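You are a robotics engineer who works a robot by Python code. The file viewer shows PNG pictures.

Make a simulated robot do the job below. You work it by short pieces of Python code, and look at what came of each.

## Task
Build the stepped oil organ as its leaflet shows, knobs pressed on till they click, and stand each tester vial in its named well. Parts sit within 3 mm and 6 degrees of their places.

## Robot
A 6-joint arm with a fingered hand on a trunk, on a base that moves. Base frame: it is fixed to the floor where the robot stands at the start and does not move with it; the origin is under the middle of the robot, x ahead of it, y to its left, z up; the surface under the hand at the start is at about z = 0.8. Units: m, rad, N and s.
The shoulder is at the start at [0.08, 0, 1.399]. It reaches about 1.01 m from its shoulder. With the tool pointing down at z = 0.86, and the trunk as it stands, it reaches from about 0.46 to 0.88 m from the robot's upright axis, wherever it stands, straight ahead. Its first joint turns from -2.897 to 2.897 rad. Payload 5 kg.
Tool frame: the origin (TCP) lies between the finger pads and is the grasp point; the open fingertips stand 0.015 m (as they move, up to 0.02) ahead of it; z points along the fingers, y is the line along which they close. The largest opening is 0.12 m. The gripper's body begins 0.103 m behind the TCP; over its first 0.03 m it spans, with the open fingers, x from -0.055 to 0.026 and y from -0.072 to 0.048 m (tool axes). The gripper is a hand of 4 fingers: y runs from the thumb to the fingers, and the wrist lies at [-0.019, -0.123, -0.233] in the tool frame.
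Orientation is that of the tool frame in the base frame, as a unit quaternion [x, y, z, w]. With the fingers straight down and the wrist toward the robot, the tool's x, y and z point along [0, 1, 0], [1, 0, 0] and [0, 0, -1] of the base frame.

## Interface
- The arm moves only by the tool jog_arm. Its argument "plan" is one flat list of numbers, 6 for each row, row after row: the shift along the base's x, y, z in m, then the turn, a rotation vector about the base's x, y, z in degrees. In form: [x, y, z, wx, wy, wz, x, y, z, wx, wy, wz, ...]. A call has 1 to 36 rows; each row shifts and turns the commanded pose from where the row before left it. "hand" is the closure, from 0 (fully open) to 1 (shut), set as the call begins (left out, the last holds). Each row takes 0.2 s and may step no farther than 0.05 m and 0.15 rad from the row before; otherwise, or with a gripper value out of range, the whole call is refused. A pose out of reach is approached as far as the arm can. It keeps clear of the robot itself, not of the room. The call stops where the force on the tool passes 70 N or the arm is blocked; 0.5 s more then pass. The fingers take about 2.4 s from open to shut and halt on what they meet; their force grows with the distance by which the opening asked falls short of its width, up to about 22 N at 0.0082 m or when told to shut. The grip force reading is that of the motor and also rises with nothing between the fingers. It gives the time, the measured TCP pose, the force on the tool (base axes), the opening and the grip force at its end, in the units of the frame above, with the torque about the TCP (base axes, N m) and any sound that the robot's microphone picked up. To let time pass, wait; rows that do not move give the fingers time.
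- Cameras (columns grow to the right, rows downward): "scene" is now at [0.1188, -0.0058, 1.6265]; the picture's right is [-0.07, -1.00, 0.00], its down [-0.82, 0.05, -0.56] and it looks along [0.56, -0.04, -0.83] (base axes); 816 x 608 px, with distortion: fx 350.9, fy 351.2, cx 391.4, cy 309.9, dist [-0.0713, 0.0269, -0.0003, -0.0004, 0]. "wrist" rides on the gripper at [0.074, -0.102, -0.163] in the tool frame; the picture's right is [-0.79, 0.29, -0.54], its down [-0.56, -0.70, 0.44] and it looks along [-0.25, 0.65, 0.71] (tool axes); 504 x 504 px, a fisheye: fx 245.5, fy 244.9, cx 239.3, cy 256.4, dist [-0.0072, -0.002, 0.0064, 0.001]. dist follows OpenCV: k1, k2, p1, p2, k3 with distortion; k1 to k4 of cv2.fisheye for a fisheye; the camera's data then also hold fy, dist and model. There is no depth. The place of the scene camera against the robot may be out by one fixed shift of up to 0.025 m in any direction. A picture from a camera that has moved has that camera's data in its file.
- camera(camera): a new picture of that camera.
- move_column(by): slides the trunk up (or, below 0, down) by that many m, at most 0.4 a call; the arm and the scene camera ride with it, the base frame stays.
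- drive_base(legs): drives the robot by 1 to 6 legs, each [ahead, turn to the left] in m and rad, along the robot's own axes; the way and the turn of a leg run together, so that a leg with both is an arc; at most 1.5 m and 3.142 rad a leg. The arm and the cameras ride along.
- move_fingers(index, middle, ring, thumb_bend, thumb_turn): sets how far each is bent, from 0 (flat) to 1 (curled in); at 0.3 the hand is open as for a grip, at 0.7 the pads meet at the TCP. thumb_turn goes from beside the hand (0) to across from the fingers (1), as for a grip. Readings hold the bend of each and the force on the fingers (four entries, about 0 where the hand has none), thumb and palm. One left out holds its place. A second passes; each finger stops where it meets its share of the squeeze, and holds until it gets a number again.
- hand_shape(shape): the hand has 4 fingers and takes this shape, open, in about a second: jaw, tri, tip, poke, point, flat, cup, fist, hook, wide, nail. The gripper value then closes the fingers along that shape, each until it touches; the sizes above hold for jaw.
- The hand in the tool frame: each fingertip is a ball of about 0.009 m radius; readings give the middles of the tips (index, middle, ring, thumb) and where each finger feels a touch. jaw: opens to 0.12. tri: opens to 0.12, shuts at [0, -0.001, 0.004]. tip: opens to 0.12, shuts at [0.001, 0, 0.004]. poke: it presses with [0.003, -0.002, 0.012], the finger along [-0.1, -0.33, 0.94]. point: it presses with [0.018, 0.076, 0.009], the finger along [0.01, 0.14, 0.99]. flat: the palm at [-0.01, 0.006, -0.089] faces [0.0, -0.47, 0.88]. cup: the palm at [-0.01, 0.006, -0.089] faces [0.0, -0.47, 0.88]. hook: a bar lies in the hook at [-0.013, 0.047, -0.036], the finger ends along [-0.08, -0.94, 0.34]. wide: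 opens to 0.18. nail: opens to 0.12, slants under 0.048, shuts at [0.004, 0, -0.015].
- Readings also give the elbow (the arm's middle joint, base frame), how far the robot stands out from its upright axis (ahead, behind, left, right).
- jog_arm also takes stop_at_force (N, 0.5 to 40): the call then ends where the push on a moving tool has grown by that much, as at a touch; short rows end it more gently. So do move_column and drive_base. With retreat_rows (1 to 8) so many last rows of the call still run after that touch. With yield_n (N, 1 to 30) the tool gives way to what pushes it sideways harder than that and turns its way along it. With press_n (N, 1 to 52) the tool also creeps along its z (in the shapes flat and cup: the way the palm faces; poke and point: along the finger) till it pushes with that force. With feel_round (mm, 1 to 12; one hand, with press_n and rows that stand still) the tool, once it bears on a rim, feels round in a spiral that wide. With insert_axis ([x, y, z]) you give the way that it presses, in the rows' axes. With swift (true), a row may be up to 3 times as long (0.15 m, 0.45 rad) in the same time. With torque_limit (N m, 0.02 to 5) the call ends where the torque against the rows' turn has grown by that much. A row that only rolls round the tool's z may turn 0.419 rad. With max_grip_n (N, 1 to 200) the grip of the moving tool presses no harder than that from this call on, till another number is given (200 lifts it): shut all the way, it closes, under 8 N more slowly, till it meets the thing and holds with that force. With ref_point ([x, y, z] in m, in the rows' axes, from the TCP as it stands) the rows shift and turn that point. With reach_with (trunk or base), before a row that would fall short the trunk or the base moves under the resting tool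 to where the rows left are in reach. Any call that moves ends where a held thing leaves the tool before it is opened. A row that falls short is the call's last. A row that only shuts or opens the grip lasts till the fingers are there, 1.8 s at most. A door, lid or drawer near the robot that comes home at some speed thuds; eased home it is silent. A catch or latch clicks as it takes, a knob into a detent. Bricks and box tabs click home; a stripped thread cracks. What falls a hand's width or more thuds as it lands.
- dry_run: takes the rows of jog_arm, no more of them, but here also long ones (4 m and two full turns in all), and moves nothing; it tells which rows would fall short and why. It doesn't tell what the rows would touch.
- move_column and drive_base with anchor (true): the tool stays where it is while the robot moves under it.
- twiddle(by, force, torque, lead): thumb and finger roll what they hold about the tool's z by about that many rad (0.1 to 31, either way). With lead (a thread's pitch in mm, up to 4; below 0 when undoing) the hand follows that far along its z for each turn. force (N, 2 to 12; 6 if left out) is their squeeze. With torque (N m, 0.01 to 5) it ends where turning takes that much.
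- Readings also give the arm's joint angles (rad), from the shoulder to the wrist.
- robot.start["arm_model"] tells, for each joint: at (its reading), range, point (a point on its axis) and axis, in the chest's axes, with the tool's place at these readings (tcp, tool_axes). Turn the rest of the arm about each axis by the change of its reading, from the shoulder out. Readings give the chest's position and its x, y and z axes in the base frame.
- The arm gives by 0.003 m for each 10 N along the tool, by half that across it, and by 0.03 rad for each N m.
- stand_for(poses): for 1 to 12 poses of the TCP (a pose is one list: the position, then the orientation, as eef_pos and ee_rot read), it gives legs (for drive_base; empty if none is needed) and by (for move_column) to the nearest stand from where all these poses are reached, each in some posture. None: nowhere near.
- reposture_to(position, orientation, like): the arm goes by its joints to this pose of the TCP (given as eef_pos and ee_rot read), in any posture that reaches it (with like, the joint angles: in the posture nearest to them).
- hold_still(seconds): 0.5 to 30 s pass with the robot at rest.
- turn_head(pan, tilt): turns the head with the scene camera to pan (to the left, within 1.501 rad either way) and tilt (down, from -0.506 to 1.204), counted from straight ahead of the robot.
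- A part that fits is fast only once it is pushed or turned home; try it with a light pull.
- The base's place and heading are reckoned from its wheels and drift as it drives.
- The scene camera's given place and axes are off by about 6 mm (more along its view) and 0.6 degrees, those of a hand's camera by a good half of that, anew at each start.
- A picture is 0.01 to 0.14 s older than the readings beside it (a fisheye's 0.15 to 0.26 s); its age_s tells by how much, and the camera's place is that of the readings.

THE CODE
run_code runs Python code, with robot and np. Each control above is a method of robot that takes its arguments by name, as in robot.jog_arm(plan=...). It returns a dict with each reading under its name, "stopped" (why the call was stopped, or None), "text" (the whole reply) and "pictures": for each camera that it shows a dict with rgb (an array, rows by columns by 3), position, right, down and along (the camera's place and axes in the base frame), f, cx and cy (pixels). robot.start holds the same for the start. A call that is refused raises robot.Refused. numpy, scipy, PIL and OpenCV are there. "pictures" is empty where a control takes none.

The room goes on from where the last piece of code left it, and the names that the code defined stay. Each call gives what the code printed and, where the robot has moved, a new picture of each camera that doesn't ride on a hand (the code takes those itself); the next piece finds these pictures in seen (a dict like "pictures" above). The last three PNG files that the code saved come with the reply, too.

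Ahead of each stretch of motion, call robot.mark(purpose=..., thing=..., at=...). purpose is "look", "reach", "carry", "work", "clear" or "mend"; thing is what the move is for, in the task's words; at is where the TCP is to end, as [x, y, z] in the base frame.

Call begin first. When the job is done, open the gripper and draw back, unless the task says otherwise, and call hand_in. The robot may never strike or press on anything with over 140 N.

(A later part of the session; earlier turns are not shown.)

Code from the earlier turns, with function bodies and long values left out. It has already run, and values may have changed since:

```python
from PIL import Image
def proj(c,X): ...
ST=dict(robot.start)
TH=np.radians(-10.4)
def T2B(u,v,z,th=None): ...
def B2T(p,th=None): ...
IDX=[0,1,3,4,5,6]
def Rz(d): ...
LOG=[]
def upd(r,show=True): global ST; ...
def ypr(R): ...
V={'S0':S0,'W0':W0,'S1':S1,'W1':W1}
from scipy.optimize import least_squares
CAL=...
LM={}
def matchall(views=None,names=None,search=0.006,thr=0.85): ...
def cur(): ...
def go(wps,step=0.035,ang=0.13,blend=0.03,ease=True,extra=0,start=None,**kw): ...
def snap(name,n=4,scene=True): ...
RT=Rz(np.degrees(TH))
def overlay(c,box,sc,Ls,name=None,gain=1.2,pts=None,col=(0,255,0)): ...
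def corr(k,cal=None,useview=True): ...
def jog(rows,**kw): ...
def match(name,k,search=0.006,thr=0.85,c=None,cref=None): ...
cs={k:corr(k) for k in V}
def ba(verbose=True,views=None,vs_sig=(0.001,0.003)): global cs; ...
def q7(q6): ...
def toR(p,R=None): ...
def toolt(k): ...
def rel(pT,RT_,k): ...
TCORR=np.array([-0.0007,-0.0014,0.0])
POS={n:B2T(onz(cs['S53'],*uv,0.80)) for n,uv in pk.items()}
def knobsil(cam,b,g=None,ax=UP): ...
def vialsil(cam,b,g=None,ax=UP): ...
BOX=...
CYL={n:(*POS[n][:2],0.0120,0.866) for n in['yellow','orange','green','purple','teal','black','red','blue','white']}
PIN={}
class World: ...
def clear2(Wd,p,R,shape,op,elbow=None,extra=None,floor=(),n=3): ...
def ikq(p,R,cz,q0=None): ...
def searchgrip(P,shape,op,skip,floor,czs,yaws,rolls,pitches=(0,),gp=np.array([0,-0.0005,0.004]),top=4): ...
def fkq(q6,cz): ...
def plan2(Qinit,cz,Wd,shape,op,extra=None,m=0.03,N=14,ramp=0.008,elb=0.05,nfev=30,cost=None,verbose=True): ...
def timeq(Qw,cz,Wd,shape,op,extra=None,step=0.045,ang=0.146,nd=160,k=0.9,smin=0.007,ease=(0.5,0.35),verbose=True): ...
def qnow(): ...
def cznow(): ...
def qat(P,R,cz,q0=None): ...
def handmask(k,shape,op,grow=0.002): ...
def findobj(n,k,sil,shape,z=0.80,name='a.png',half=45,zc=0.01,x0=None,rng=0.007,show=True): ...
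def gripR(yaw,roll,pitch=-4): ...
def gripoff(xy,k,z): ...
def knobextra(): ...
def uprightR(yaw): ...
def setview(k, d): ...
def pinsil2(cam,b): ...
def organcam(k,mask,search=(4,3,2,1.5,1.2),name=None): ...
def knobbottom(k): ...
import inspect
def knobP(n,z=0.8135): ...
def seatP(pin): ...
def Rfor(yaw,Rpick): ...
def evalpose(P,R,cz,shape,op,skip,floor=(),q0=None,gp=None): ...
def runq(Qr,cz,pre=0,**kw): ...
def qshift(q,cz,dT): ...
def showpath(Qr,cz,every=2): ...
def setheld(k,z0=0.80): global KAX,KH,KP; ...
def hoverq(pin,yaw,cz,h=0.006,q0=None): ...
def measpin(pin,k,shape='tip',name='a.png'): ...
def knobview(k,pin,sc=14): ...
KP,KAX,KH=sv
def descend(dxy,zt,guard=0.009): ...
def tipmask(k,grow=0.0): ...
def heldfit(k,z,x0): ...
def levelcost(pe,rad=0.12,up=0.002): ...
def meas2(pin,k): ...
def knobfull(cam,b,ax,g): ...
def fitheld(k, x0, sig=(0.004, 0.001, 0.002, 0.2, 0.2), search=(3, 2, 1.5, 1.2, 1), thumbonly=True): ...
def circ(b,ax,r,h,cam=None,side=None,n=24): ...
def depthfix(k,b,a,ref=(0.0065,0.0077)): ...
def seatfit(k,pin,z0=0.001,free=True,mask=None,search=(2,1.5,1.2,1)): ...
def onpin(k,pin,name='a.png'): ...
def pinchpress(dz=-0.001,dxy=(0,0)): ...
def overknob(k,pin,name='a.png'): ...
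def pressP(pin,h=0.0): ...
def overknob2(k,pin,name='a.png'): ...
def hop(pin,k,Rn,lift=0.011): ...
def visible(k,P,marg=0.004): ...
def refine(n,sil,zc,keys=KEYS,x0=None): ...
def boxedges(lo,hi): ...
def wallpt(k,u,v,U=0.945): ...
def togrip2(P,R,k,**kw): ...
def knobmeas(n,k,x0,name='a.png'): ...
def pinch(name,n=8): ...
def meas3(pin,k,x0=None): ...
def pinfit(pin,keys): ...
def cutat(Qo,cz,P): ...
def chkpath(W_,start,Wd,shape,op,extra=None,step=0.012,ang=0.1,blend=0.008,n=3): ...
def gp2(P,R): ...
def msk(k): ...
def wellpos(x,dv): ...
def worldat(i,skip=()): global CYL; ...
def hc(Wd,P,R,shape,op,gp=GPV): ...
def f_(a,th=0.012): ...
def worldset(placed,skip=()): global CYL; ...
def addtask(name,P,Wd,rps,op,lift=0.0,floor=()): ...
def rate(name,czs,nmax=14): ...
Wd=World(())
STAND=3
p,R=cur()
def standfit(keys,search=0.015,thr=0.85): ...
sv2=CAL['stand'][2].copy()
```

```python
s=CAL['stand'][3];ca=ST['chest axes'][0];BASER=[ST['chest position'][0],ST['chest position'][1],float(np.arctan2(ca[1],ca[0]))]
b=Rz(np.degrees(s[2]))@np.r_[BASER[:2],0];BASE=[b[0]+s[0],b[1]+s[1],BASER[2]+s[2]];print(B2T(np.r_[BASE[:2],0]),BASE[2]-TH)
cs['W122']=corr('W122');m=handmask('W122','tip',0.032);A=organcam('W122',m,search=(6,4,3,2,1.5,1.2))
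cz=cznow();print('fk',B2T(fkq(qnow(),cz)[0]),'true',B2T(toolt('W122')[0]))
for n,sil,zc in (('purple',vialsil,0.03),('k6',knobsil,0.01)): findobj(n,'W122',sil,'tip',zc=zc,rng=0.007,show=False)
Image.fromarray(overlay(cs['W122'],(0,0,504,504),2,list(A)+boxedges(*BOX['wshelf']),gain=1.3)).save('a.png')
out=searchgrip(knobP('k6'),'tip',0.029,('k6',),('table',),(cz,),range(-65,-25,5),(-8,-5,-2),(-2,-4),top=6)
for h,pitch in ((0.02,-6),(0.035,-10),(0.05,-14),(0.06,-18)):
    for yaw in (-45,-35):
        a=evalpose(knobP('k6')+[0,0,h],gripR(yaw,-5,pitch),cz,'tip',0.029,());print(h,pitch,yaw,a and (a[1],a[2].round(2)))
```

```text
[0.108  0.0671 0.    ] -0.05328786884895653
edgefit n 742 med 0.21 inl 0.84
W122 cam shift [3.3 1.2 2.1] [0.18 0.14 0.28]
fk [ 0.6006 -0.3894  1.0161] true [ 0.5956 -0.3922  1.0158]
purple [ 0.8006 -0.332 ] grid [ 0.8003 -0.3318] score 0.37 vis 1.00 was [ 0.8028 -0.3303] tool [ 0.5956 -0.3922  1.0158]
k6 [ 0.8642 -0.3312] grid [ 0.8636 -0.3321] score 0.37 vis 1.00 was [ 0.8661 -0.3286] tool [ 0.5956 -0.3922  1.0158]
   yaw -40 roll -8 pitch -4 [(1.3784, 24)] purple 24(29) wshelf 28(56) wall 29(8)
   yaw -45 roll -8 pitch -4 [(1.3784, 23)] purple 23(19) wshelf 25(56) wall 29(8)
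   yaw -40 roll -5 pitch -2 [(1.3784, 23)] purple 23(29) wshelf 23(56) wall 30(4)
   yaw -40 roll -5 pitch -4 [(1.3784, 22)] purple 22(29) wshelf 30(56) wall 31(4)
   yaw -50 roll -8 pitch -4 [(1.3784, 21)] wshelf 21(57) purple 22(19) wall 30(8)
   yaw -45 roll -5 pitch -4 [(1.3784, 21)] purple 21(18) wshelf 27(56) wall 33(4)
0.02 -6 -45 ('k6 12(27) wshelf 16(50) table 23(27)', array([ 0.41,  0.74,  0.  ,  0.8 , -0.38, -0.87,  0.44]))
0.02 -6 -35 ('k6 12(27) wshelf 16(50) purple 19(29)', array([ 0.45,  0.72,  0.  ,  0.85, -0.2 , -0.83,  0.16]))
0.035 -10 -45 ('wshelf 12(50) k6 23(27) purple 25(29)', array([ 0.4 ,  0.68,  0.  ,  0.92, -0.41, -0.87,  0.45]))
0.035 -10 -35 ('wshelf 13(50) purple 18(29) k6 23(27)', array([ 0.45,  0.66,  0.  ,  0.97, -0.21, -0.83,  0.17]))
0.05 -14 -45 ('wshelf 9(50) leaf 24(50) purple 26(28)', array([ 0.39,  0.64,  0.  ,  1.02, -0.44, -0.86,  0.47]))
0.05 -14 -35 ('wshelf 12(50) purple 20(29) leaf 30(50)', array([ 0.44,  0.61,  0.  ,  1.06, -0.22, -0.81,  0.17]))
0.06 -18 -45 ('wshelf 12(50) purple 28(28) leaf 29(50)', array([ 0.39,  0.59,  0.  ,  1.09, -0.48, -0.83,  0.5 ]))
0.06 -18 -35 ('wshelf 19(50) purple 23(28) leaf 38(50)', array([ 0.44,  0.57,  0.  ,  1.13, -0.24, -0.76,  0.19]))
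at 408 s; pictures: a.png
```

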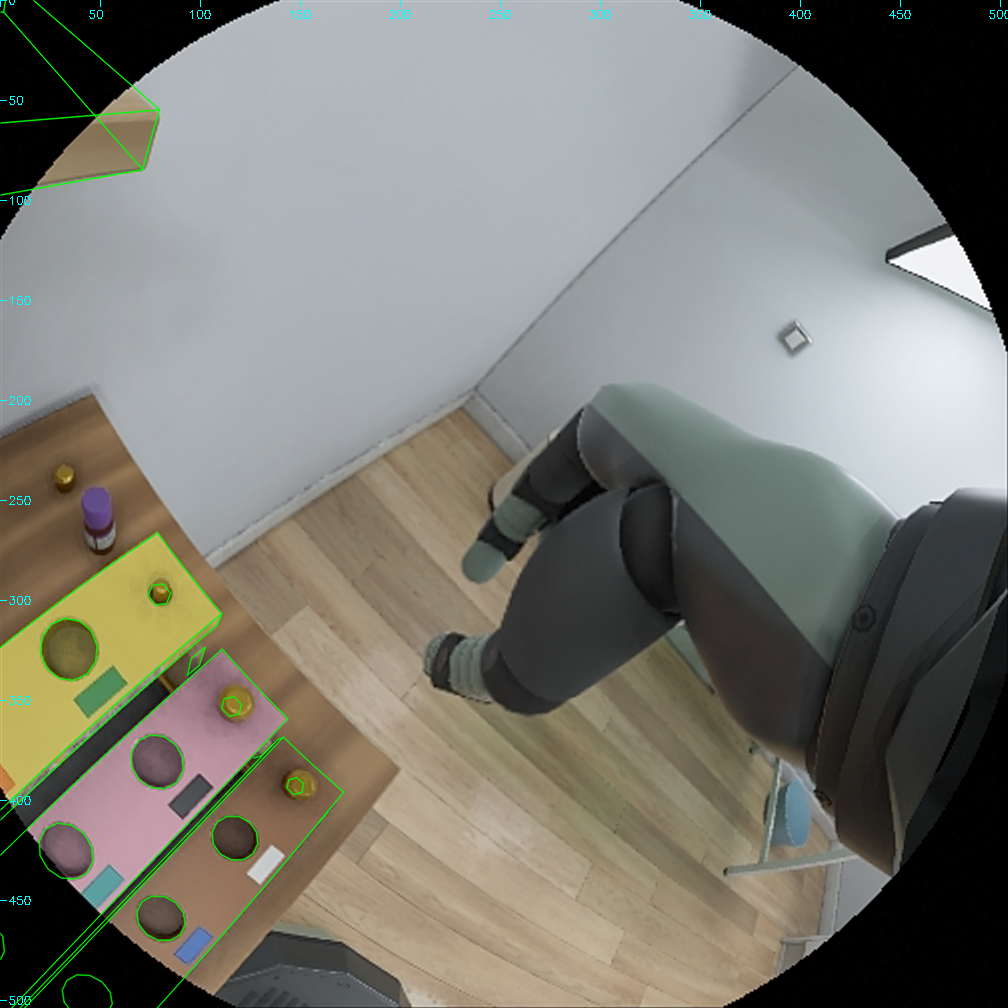

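```python
POS['k6'][:2]=[0.865,-0.330];POS['purple'][:2]=[0.8015,-0.3312]
for n in ('k6','purple'): CYL[n]=(POS[n][0],POS[n][1])+tuple(CYL[n][2:])
def qstart():
    p,R=cur();p=(p+np.array(ST['eef_pos']))/2;s=CAL['stand'][STAND];Rs=Rz(np.degrees(s[2]))
    p=Rs@p+[s[0],s[1],0];R=Rs@R;p=p-R@TCORR
    # wrist-camera mount calibration, as in toolc
    q,e=ikq(p,R,cznow(),q7(qnow()));return q[IDX]
q0=qstart();print(B2T(fkq(q0,cz)[0]),ypr(fkq(q0,cz)[1]),(q0-qnow()).round(3))
k='W122';cs_=corr(k,useview=False);sv=cs[k];cs[k]=cs_;print('uncorrected toolt',B2T(toolt(k)[0]),ypr(toolt(k)[1]));cs[k]=sv;print(ypr(toolt(k)[1]))
Wd=World(());op=0.030
qh=qat(knobP('k6')+RT@[0,0,0.035],gripR(-42,-6,-15),cz)
print(evalpose(knobP('k6')+RT@[0,0,0.035],gripR(-42,-6,-15),cz,'tip',op,()))
Qi=[q0,qat(T2B(0.70,-0.41,0.95),gripR(-50,-3,-20),cz,q0),qat(T2B(0.82,-0.40,0.90),gripR(-45,-5,-25),cz,q0),qh]
Qo=plan2(Qi,cz,Wd,'tip',op,m=0.035,N=16,nfev=40)
Qr=timeq(Qo,cz,Wd,'tip',op,smin=0.012);showpath(Qr,cz)
```

```text
[ 0.6    -0.3908  1.0179] [-72.8385  -4.019   -0.1782] [ 0.002  0.004 -0.    -0.002 -0.002 -0.003]
uncorrected toolt [ 0.5991 -0.3907  1.0177] [-72.8382  -4.019   -0.1785]
[-73.1153  -4.217   -0.0582]
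(np.float64(0.02146899901311427), 'k6 21(27) purple 23(29) wshelf 27(50)', array([ 0.4036,  0.6201,  0.    ,  0.9976, -0.4286, -0.7886,  0.4242]))
opt 2.2s 0.193
rows 13 len 0.38 k6 22@100%(27) purple 23@100%(29) wshelf 27@100%(50) shY 31@91%(49) wall 34@93%(4) table 35@100%(27) q6 -1.7 q4 1.0
   [ 0.6   -0.391  1.018] [-73.  -4.  -0.] [ 0.69  0.45  1.9  -0.34 -1.7   0.36]
   [ 0.659 -0.407  0.998] [-67. -13.   4.] [ 0.67  0.42  1.8  -0.29 -1.4   0.4 ]
   [ 0.731 -0.418  0.975] [-59. -24.   9.] [ 0.64  0.4   1.63 -0.25 -0.99  0.44]
   [ 0.787 -0.408  0.959] [-53. -29.  12.] [ 0.6   0.43  1.48 -0.24 -0.77  0.48]
   [ 0.837 -0.374  0.934] [-48. -29.  11.] [ 0.52  0.46  1.33 -0.28 -0.65  0.5 ]
   [ 0.872 -0.338  0.898] [-44. -26.   5.] [ 0.44  0.53  1.18 -0.35 -0.64  0.48]
   [ 0.869 -0.329  0.858] [-43. -17.  -4.] [ 0.4   0.61  1.02 -0.42 -0.76  0.43]
at 408 s; pictures: none, as the robot has not moved
```

```python
robot.mark(purpose='reach',thing='brass knob',at=list(toR(knobP('k6')).round(3)))
if runq(Qr,cz):
    snap('123');cs['W123']=corr('W123')
    for n,sil,zc in (('purple',vialsil,0.03),('blue',vialsil,0.03)): findobj(n,'W123',sil,'tip',zc=zc,rng=0.007,show=False)
    xy=findobj('k6','W123',knobsil,'tip',rng=0.008)
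    Image.fromarray(overlay(cs['W123'],(0,0,504,504),2,boxedges(*BOX['wshelf'])+boxedges(*BOX['shY']),gain=1.3)).save('b.png')
```

```text
t 411.3 stop None | T [ 0.8592 -0.3201  0.8499] ypr [-42.9 -14.9  -5.9] F [-0.4, -0.1, -0.6] Tq [-0.02, 0.02, 0.01] w 0.0318 g 0.1 cz 1.3784 q [0.401, 0.616, 0.0, 0.998, -0.429, -0.789, 0.424]
    {"joints allow a turn about the tool's z of": [0.873, -1.222]}
purple [ 0.8019 -0.3316] grid [ 0.802  -0.3317] score 0.35 vis 0.92 was [ 0.8015 -0.3312] tool [ 0.8637 -0.3283  0.8517]
blue [ 0.8124 -0.2041] grid [ 0.8122 -0.2045] score 0.36 vis 1.00 was [ 0.8132 -0.204 ] tool [ 0.8637 -0.3283  0.8517]
k6 [ 0.866  -0.3287] grid [ 0.866 -0.329] score 0.35 vis 0.87 was [ 0.865 -0.33 ] tool [ 0.8637 -0.3283  0.8517]
at 411 s; pictures: scene, a.png, b.png
```

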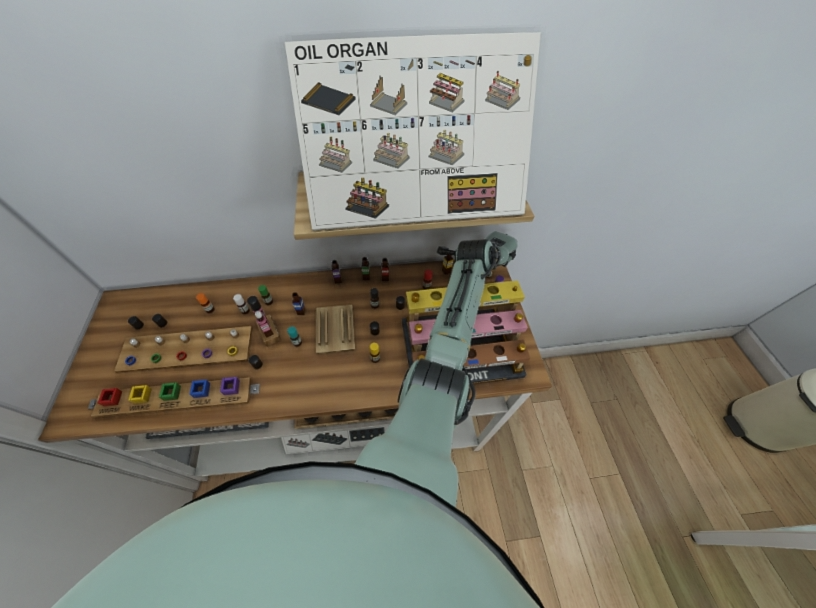

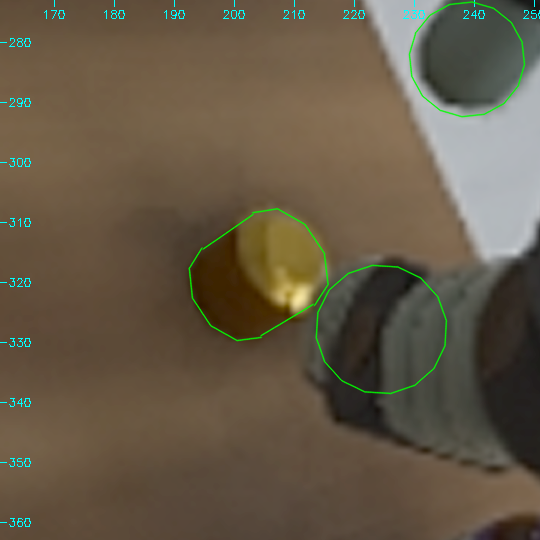

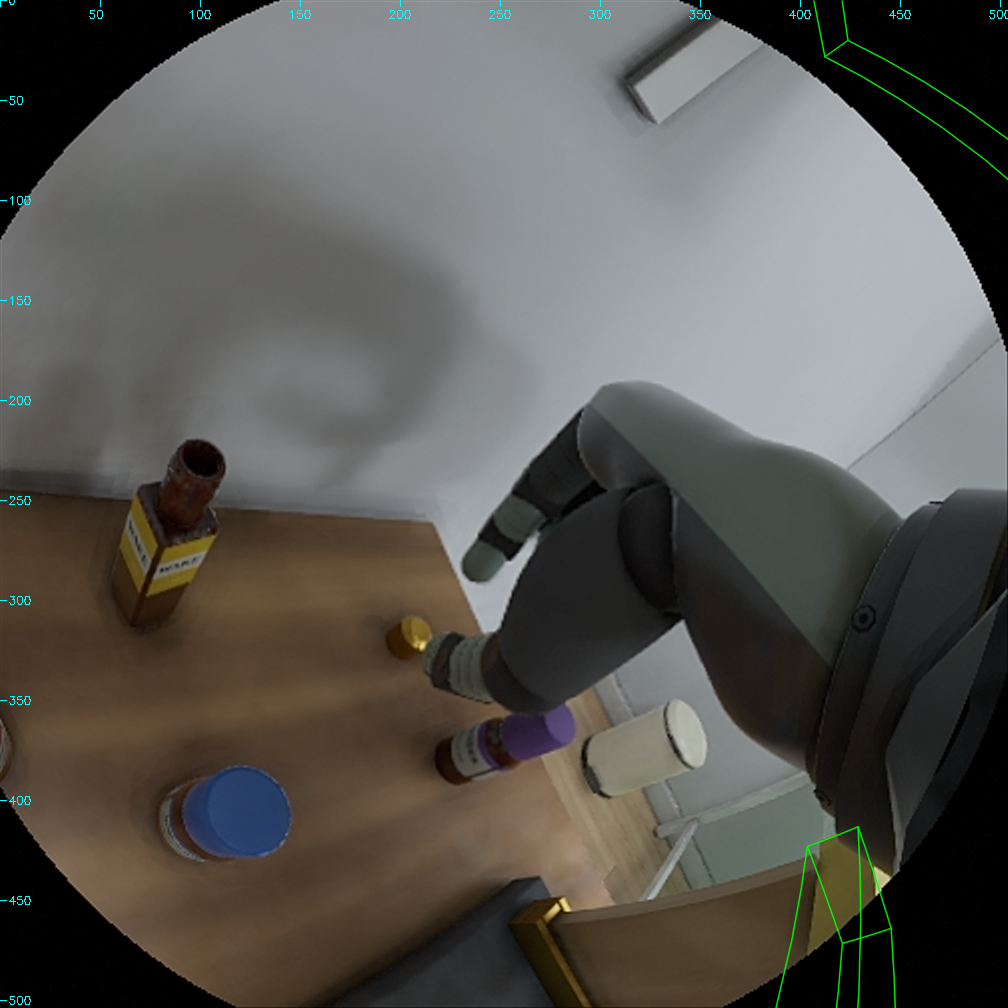

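```python
W_=[gp2((xy[0],xy[1],0.8175),gripR(-42,-4,-3))]
m=chkpath(W_,toolt('W123'),World(('k6',)),'tip',0.031,n=3,step=0.012,ang=0.08)
if m>0.004:
    go([rel(a,b,'W123') for a,b in W_],step=0.012,ang=0.08)
    snap('124',scene=False);xy,d=knobmeas('k6','W124',xy)
```

```text
[ 0.864 -0.328  0.846] [-43. -13.  -6.] purple 24(29) wshelf 27(50) table 29(27) 
   [ 0.865 -0.329  0.836] [-43.  -9.  -5.] table 20(27) purple 24(29) wshelf 25(50) 
   [ 0.866 -0.329  0.826] [-42.  -5.  -4.] table 12(27) purple 24(29) wshelf 25(50) 
   [ 0.866 -0.329  0.822] [-42.  -3.  -4.] table 9(27) wshelf 23(56) purple 24(29) 
t 412.6 stop None | T [ 0.8614 -0.3228  0.8223] ypr [-42.   -3.1  -3.7] F [-0.8, -0.1, 0.1] Tq [0.02, 0.0, -0.03] w 0.0318 g 0.1 cz 1.3784 q [0.433, 0.787, 0.0, 0.689, -0.29, -0.824, 0.356]
    {"joints allow a turn about the tool's z of": [0.349, -0.698]}
   now [ 0.8618 -0.3226  0.8223] [-42.15  -3.07  -3.65] err mm [-0.1 -0.2  0.6] rows 4
k6 [ 0.8678 -0.3271] grid [ 0.8675 -0.3267] score 0.34 vis 0.91 was [ 0.866  -0.3287] tool [ 0.8661 -0.3294  0.8223]
[ 0.8679 -0.3276] tips [[0.0007, 0.023, 0.0053], [-0.0008, -0.0257, 0.0028]]
offset table mm [ 2.   1.3 -4.3] tool [2.5 0.4 4.2] eef z 0.8223
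at 413 s; pictures: scene, a.png
```

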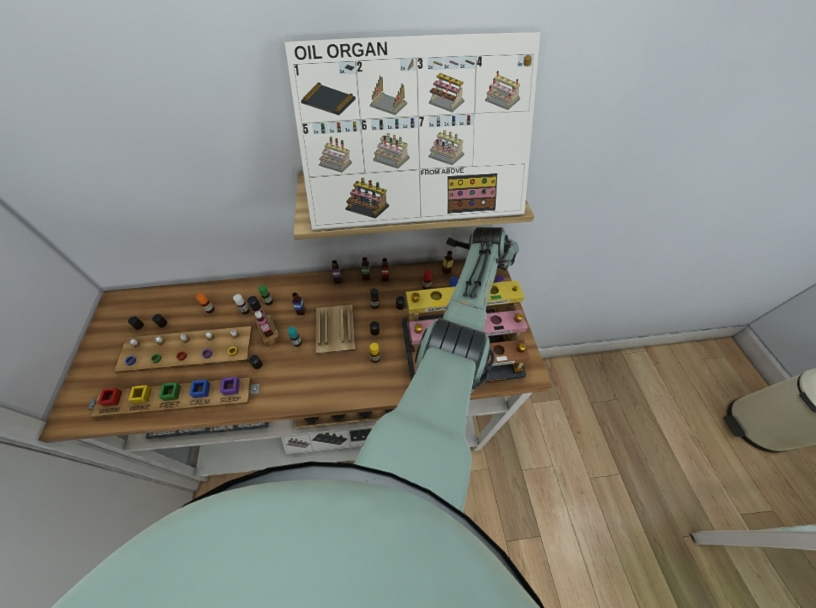

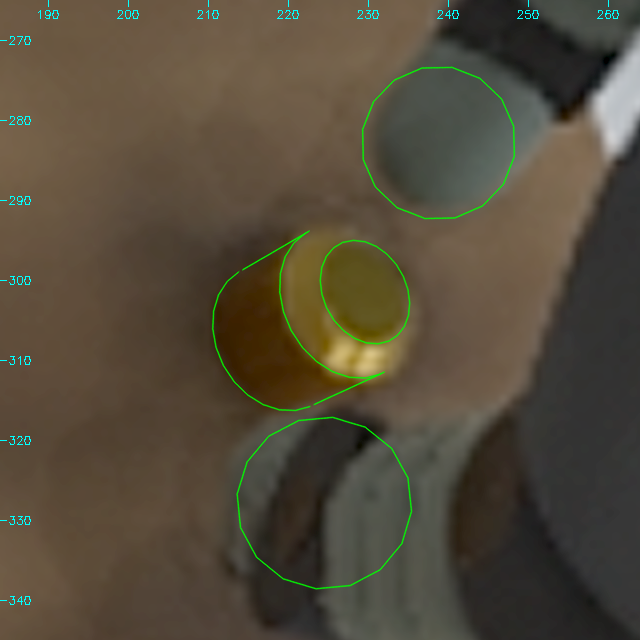

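```python
jog([[0.002,0.0013,-0.0015],[0,0,-0.0014],[0,0,-0.0012]],stop_at_force=2)
snap('125',scene=False);xy,d=knobmeas('k6','W125',xy);print(ST.get('touch'))
```

```text
t 413.4 stop None | T [ 0.8653 -0.3214  0.8178] ypr [-42.   -3.2  -3.6] F [-1.1, -0.3, -0.5] Tq [0.03, 0.0, -0.01] w 0.0318 g 0.0 cz 1.3784 q [0.429, 0.799, 0.0, 0.653, -0.3, -0.801, 0.372]
    {"joints allow a turn about the tool's z of": [0.349, -0.524]}
   now [ 0.8642 -0.3212  0.8195] [-42.08  -3.04  -3.74] moved [ 2.3  1.4 -2.7] F_T [-1.  -0.5 -0.5] ff [0.1, 0.0, 0.0, 0.0, 0.0, 0.0]
k6 [ 0.8672 -0.327 ] grid [ 0.8669 -0.3271] score 0.32 vis 0.80 was [ 0.8679 -0.3276] tool [ 0.8685 -0.328   0.8196]
[ 0.8673 -0.3281] tips [[0.0007, 0.023, 0.0053], [-0.0008, -0.0257, 0.0028]]
offset table mm [-1.  -0.5 -1.6] tool [-0.9 -0.5  1.6] eef z 0.8178
None
at 413 s; pictures: scene, a.png
```

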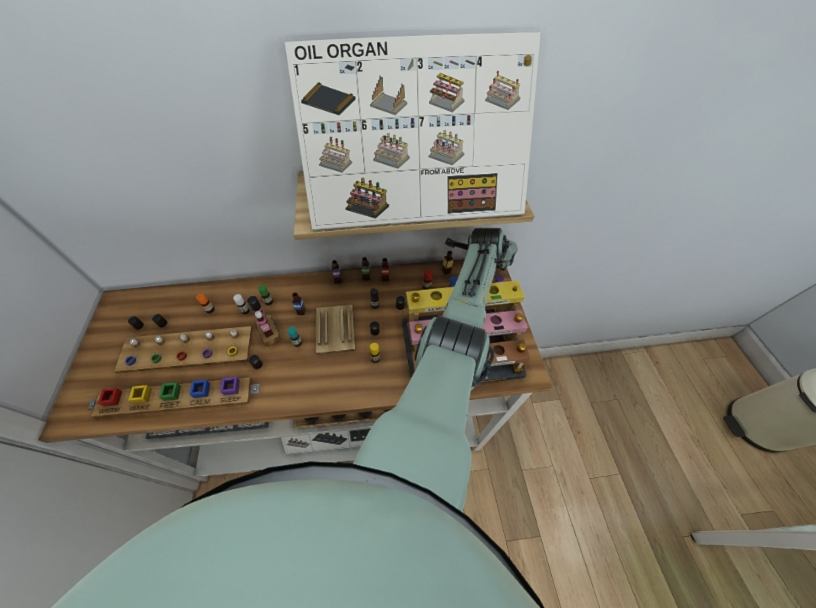

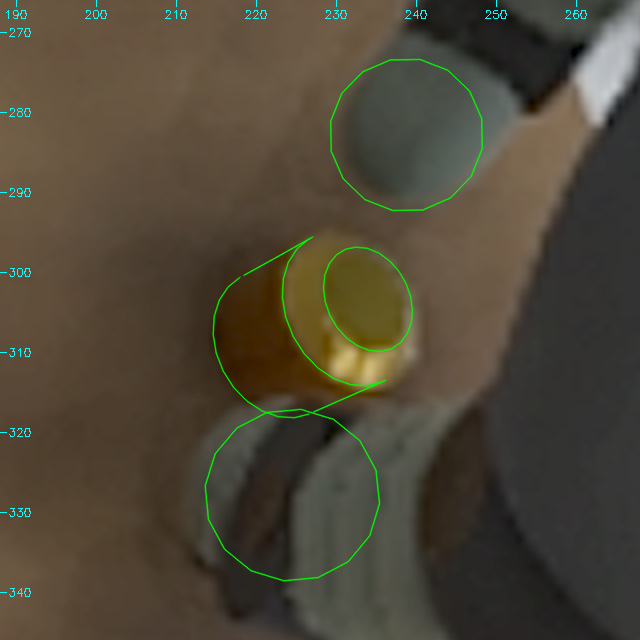

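```python
x,b,a=pinch('126',7)
CYL.pop('k6',None)
KP=x[:3].copy();KH=0.014;print(KP)
for y in (-50,-30,-10,0,10,20,30):
    R=uprightR(y);r1=evalpose(T2B(*(PIN['R3']+[0,0,0.006])),R,cz,'tip',0.015,('pinR3',),gp=KP-KAX*KH);print(y,r1 and (r1[1],r1[2].round(2)))
```

```text
t 415.3 stop None | T [ 0.8652 -0.3214  0.8177] ypr [-42.1  -3.1  -3.6] F [-0.3, 0.8, 0.0] Tq [0.01, -0.01, 0.0] w 0.0145 g 6.6 cz 1.3784 q [0.429, 0.799, 0.0, 0.653, -0.3, -0.801, 0.372]
    {'mean force': [-0.14, 0.05, 0.04], 'touch': [[0.0021, 0.0054, 0.0059], None, None, [0.0006, -0.0111, 0.0047]], "joints allow a turn about the tool's z of": [0.349, -0.524]}
   now [ 0.8641 -0.3213  0.8194] [-42.08  -3.04  -3.75] ff [5.4, 0.1, 0.0, 0.0, 5.7, 0.0] tips [[0.0016, 0.0129, 0.005], [-0.0115, -0.0033, -0.0645], [-0.0322, -0.0071, -0.0728], [-0.0001, -0.0193, 0.0029]] bend [0.67, 0.98, 0.99, 0.63, 1.0]
KP [ 0.0013 -0.0029  0.0053] KAX [-0.0655  0.0529 -0.9965] KH 0.013948286209002791 at [ 0.8672 -0.3256  0.8139]
[[0.0021, 0.0054, 0.0059], None, None, [0.0006, -0.0111, 0.0047]]
edgefit n 38 med 0.12 inl 0.92
W126 x [-0.0008 -0.0025  0.0052  0.0078  0.0133] axis(table) [ 0.005 -0.015  1.   ] tilt 0.9 bottom [ 0.866  -0.3271  0.8002] tip dist [0.0156 0.0169] tip h [0.015  0.0151]
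[-0.0008 -0.0025  0.0052]
-50 ('shY 21(0) wshelf 21(38) chR3 40(0)', array([ 0.53,  0.45,  0.  ,  1.81, -0.24, -1.6 ,  0.18]))
-30 ('shY 21(0) wshelf 21(35) chR3 39(0)', array([ 0.62,  0.45,  0.  ,  1.82,  0.05, -1.57, -0.16]))
-10 ('shY 21(0) wshelf 22(35) chR3 39(0)', array([ 0.7 ,  0.49,  0.  ,  1.76,  0.32, -1.61, -0.49]))
0 ('shY 21(0) wshelf 22(36) chR3 39(0)', array([ 0.74,  0.52,  0.  ,  1.7 ,  0.44, -1.64, -0.65]))
10 ('shY 21(0) wshelf 22(36) chR3 39(0)', array([ 0.76,  0.56,  0.  ,  1.63,  0.54, -1.69, -0.81]))
20 ('shY 21(0) wshelf 21(37) chR3 39(0)', array([ 0.78,  0.6 ,  0.  ,  1.55,  0.63, -1.75, -0.97]))
30 ('wshelf 17(37) shY 21(0) chR3 40(0)', array([ 0.79,  0.65,  0.  ,  1.45,  0.69, -1.81, -1.12]))
at 415 s; pictures: scene, b.png
```

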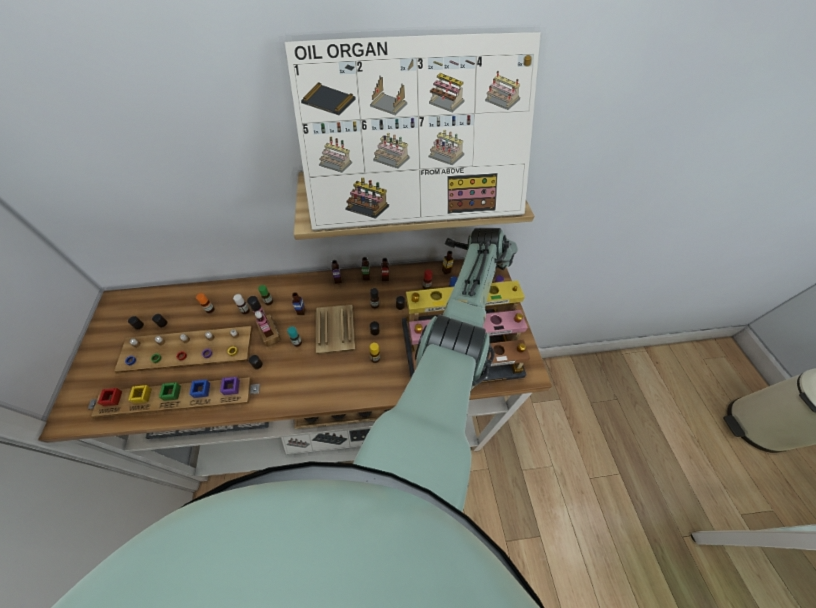

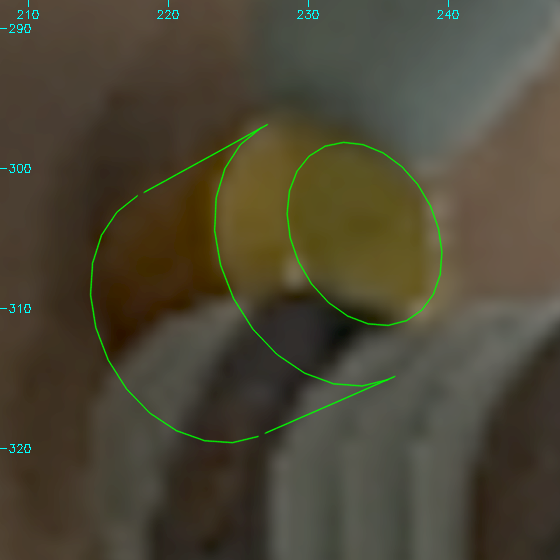

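```python
KP=np.array([-0.0003,-0.003,0.0043])
qh,ph=hoverq('R3',-40,cz)
q0=qstart();q1=qshift(q0,cz,[0,0,0.008]);Wd=World(('pinR3',));ex=knobextra()
Qi=[q1]+list(Qo[::-1][:-5:2])+[qshift(qh,cz,[-0.005,-0.05,0.01]),qh]
Qo2=plan2(Qi,cz,Wd,'tip',0.015,ex,m=0.03,N=18,nfev=40,cost=levelcost(ph,0.08,0.004))
Qr=timeq(Qo2,cz,Wd,'tip',0.015,ex,smin=0.012);showpath(Qr,cz)
robot.mark(purpose='carry',thing='brass knob',at=list(toR(ph-[0,0,0.015]).round(3)))
jog([[0,0,0.003],[0,0,0.005]])
snap('127',scene=False);cs['W127']=corr('W127');x2,b,a,im=fitheld('W127',x,search=(2,1.5,1.2,1));Image.fromarray(im).save('a.png')
```

```text
opt 1.8s 0.153
rows 15 len 0.34 table 6@0%(62) shY 13@100%(62) wshelf 19@0%(56) purple 28@0%(31) wall 30@0%(8) chR3 32@100%(62) q6 -1.57 q4 0.69
   [ 0.869 -0.328  0.827] [-42.  -3.  -4.] [ 0.43  0.79  0.69 -0.29 -0.84  0.36]
   [ 0.877 -0.334  0.842] [-43. -12.  -1.] [ 0.43  0.69  0.87 -0.32 -0.75  0.4 ]
   [ 0.867 -0.347  0.888] [-45. -23.   3.] [ 0.46  0.55  1.13 -0.33 -0.68  0.46]
   [ 0.829 -0.368  0.93 ] [-48. -27.   7.] [ 0.51  0.46  1.36 -0.29 -0.72  0.46]
   [ 0.78  -0.384  0.968] [-51. -27.   9.] [ 0.57  0.4   1.57 -0.23 -0.86  0.4 ]
   [ 0.731 -0.383  0.991] [-53. -19.   7.] [ 0.62  0.41  1.72 -0.16 -1.16  0.3 ]
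   [ 0.691 -0.345  1.002] [-47.  -7.  -0.] [ 0.62  0.45  1.82 -0.1  -1.51  0.1 ]
   [ 0.694 -0.316  0.992] [-41.  -3.  -3.] [ 0.58  0.45  1.83 -0.1  -1.57  0.02]
t 416.1 stop None | T [ 0.8639 -0.3215  0.8265] ypr [-42.   -3.2  -3.6] F [0.7, -0.4, -1.2] Tq [0.01, -0.02, 0.01] w 0.0144 g 7.0 cz 1.3784 q [0.429, 0.792, 0.0, 0.691, -0.291, -0.829, 0.36]
    {'touch': [[0.0022, 0.006, 0.0052], None, None, [0.0008, -0.0112, 0.0039]], "joints allow a turn about the tool's z of": [0.349, -0.698]}
   now [ 0.8649 -0.321   0.8274] [-42.04  -3.16  -3.65] moved [0.8 0.3 8. ] F_T [ 0.8 -0.3 -1.2] ff [5.5, 0.1, 0.0, 0.2, 5.5, 0.0]
edgefit n 40 med 0.14 inl 1.0
W127 x [-0.0008 -0.0025  0.0057  0.0292  0.0364] axis(table) [ 0.005 -0.046  0.999] tilt 2.7 bottom [ 0.8668 -0.3266  0.8077] tip dist [0.0155 0.017 ] tip h [0.0158 0.0152]
at 416 s; pictures: scene, a.png
```

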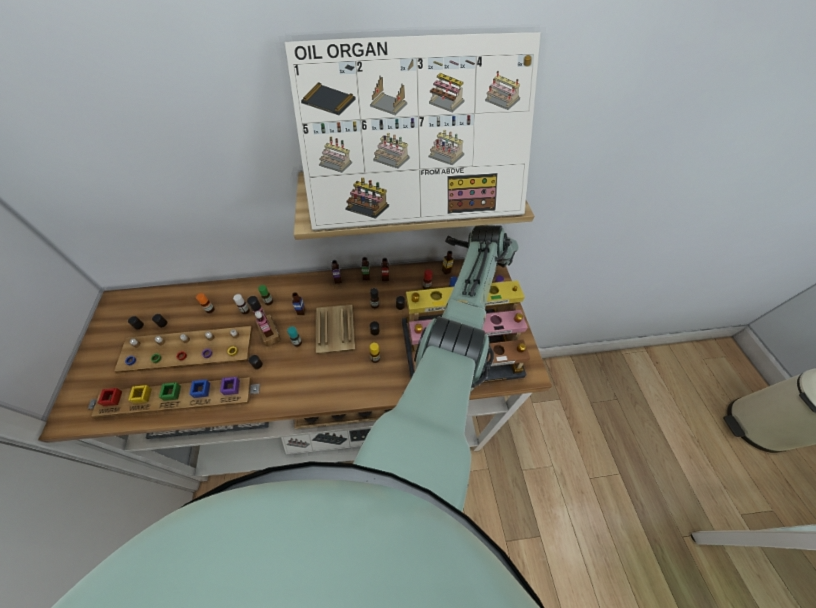

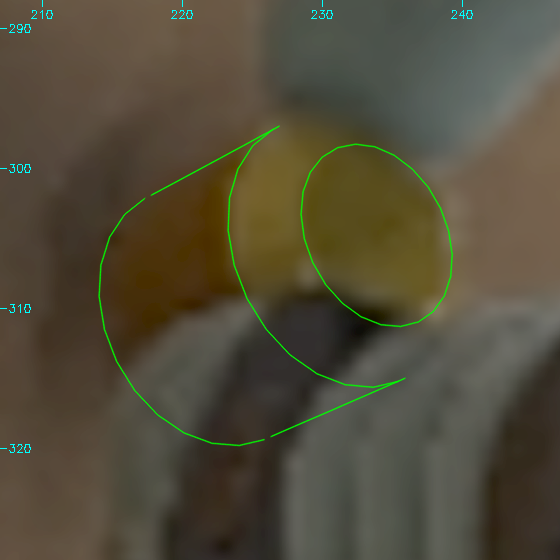

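```python
if runq(Qr,cz):
    snap('128');d,x=meas3('R3','W128',np.r_[-0.0002,-0.0032,0.0042,0,0])
```

```text
t 419.6 stop None | T [ 0.6896 -0.3064  0.9886] ypr [-39.4  -2.9  -3.7] F [-0.5, 0.6, -0.2] Tq [0.0, 0.01, 0.01] w 0.0146 g 7.6 cz 1.3784 q [0.576, 0.443, 0.0, 1.824, -0.093, -1.573, 0.009]
    {'touch': [[0.0012, 0.006, 0.0046], None, None, [0.0011, -0.0112, 0.0054]], "joints allow a turn about the tool's z of": [1.396, -1.745]}
edgefit n 1086 med 0.24 inl 0.83
W128 cam shift [1.9 0.5 3.9] [0.45 0.05 0.42]
pin - knob bottom mm [ 3.8  2.3 -2.8] eef z 0.9886
edgefit n 43 med 0.14 inl 0.93
W128 x [-0.0003 -0.0028  0.0046  0.0067  0.0333] axis(table) [ 0.021 -0.021  1.   ] tilt 1.7 bottom [ 0.6889 -0.3127  0.9685] tip dist [0.0158 0.0166] tip h [0.0148 0.0143]
pin-knob fit [ 4.   2.1 -2.5] touch [[0.0012, 0.006, 0.0046], None, None, [0.0011, -0.0112, 0.0054]] [[0.0016, 0.0129, 0.005], [-0.0001, -0.0193, 0.0029]]
at 420 s; pictures: scene, b.png, a.png
```

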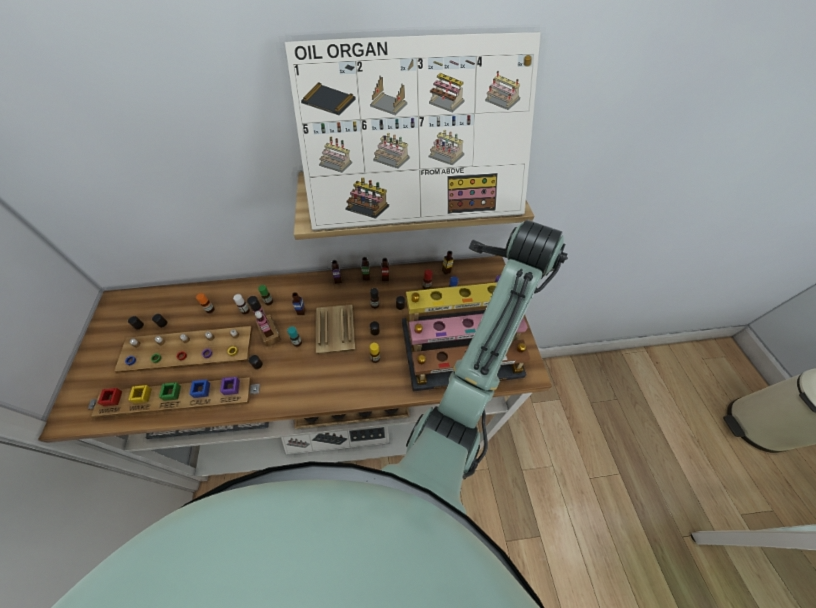

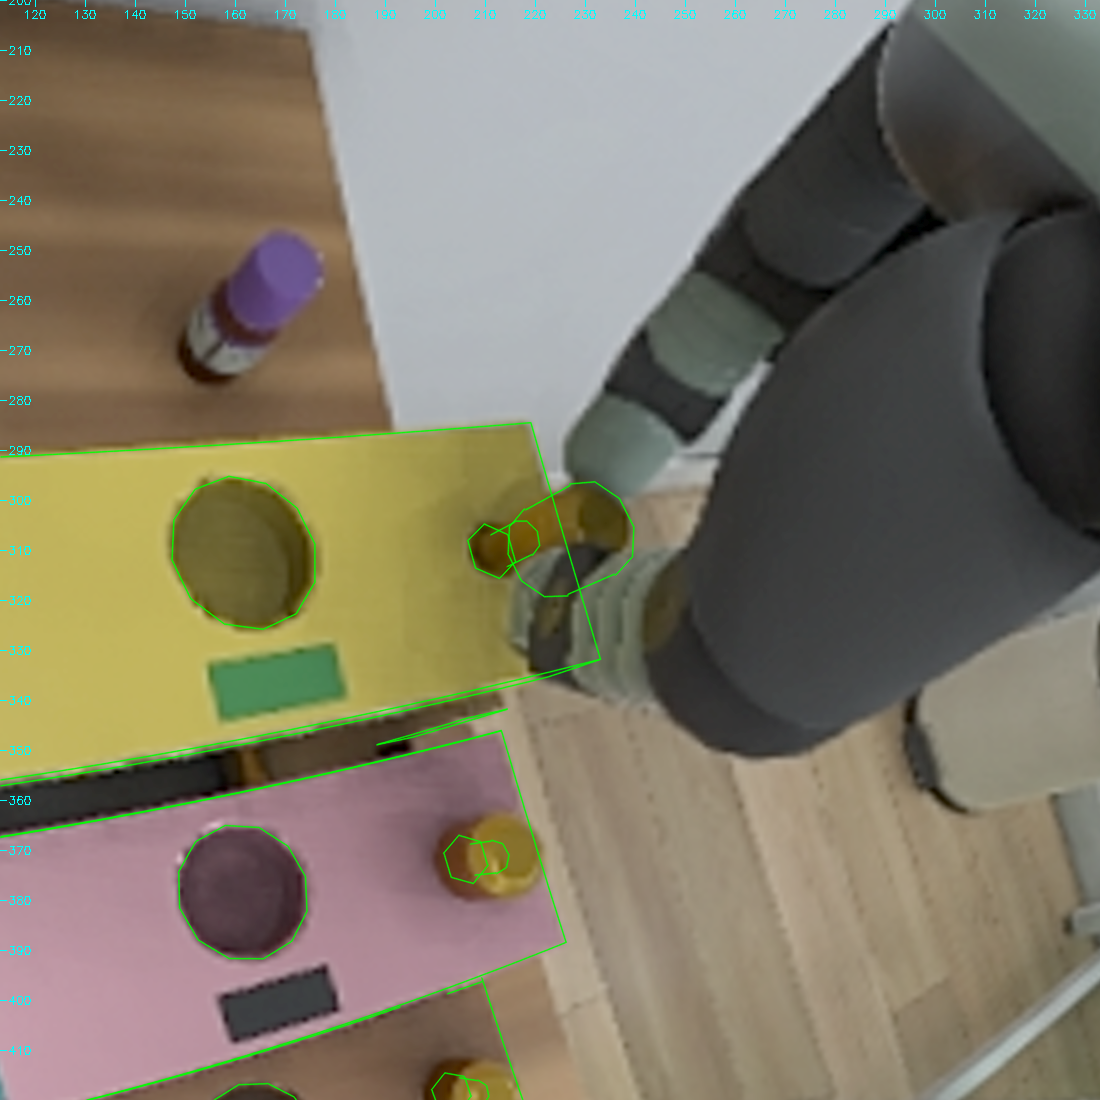

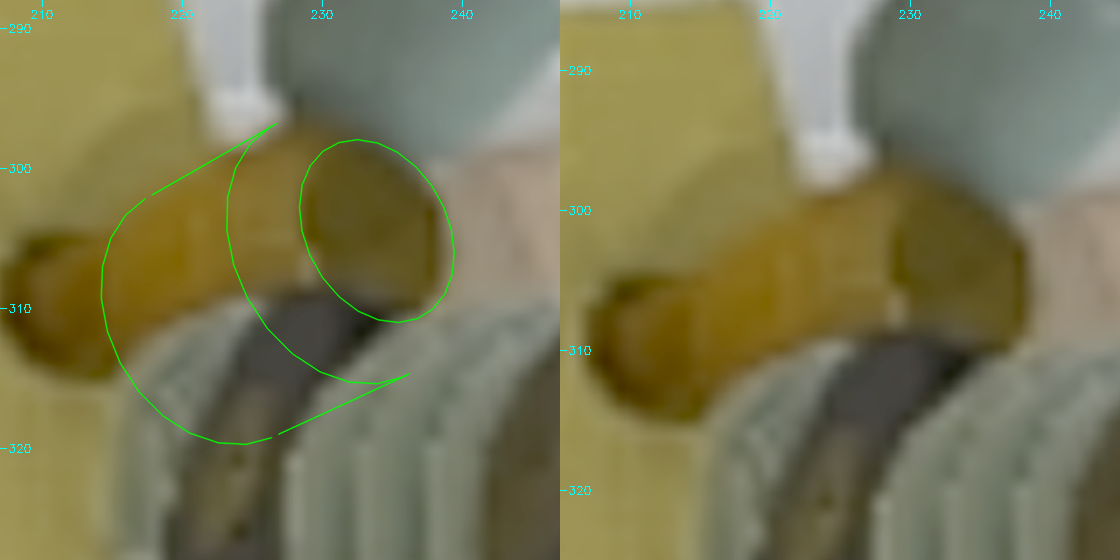

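```python
robot.mark(purpose='work',thing='brass knob',at=[round(float(t),3) for t in np.array(ST['eef_pos'])+[0.004,0.0015,-0.012]])
jog([[0.0036,0.0020,0.0003]])
snap('129',scene=False);d,x=meas3('R3','W129',x)
if np.hypot(d[0],d[1])<0.0016 and abs(x[0])<0.002:
    r=jog([[d[0],d[1],-0.0005]]+[[0,0,-0.002]]*9,stop_at_force=5,max_grip_n=20)
    snap('130',scene=False);d,x=meas3('R3','W130',x)
```

```text
t 420.0 stop None | T [ 0.6959 -0.3029  0.9899] ypr [-39.4  -2.9  -3.7] F [-0.6, -0.5, -1.3] Tq [-0.01, 0.02, 0.0] w 0.0146 g 7.0 cz 1.3784 q [0.567, 0.449, 0.0, 1.817, -0.098, -1.573, 0.016]
    {'touch': [[0.0017, 0.0058, 0.0049], None, None, [0.001, -0.0109, 0.0051]], "joints allow a turn about the tool's z of": [1.396, -1.745]}
   now [ 0.6945 -0.3037  0.9894] [-39.41  -2.91  -3.71] moved [ 4.8  3.  -0.5] F_T [-0.5 -0.6 -1.3] ff [5.3, 0.0, 0.0, 0.1, 5.1, 0.0]
edgefit n 770 med 0.36 inl 0.72
W129 cam shift [-10.1   4.1  -4.5] [-1.01 -2.26  0.1 ]
pin - knob bottom mm [-6.1 -0.4 -6.4] eef z 0.9899
edgefit n 42 med 0.1 inl 0.95
W129 x [-0.0005 -0.0026  0.0049  0.0048  0.0372] axis(table) [ 0.069 -0.04   0.997] tilt 4.6 bottom [ 0.6987 -0.3102  0.9719] tip dist [0.0156 0.0168] tip h [0.0152 0.0145]
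pin-knob fit [-5.9 -0.4 -5.9] touch [[0.0017, 0.0058, 0.0049], None, None, [0.001, -0.0109, 0.0051]] [[0.0016, 0.0129, 0.005], [-0.0001, -0.0193, 0.0029]]
at 420 s; pictures: scene, b.png, a.png
```

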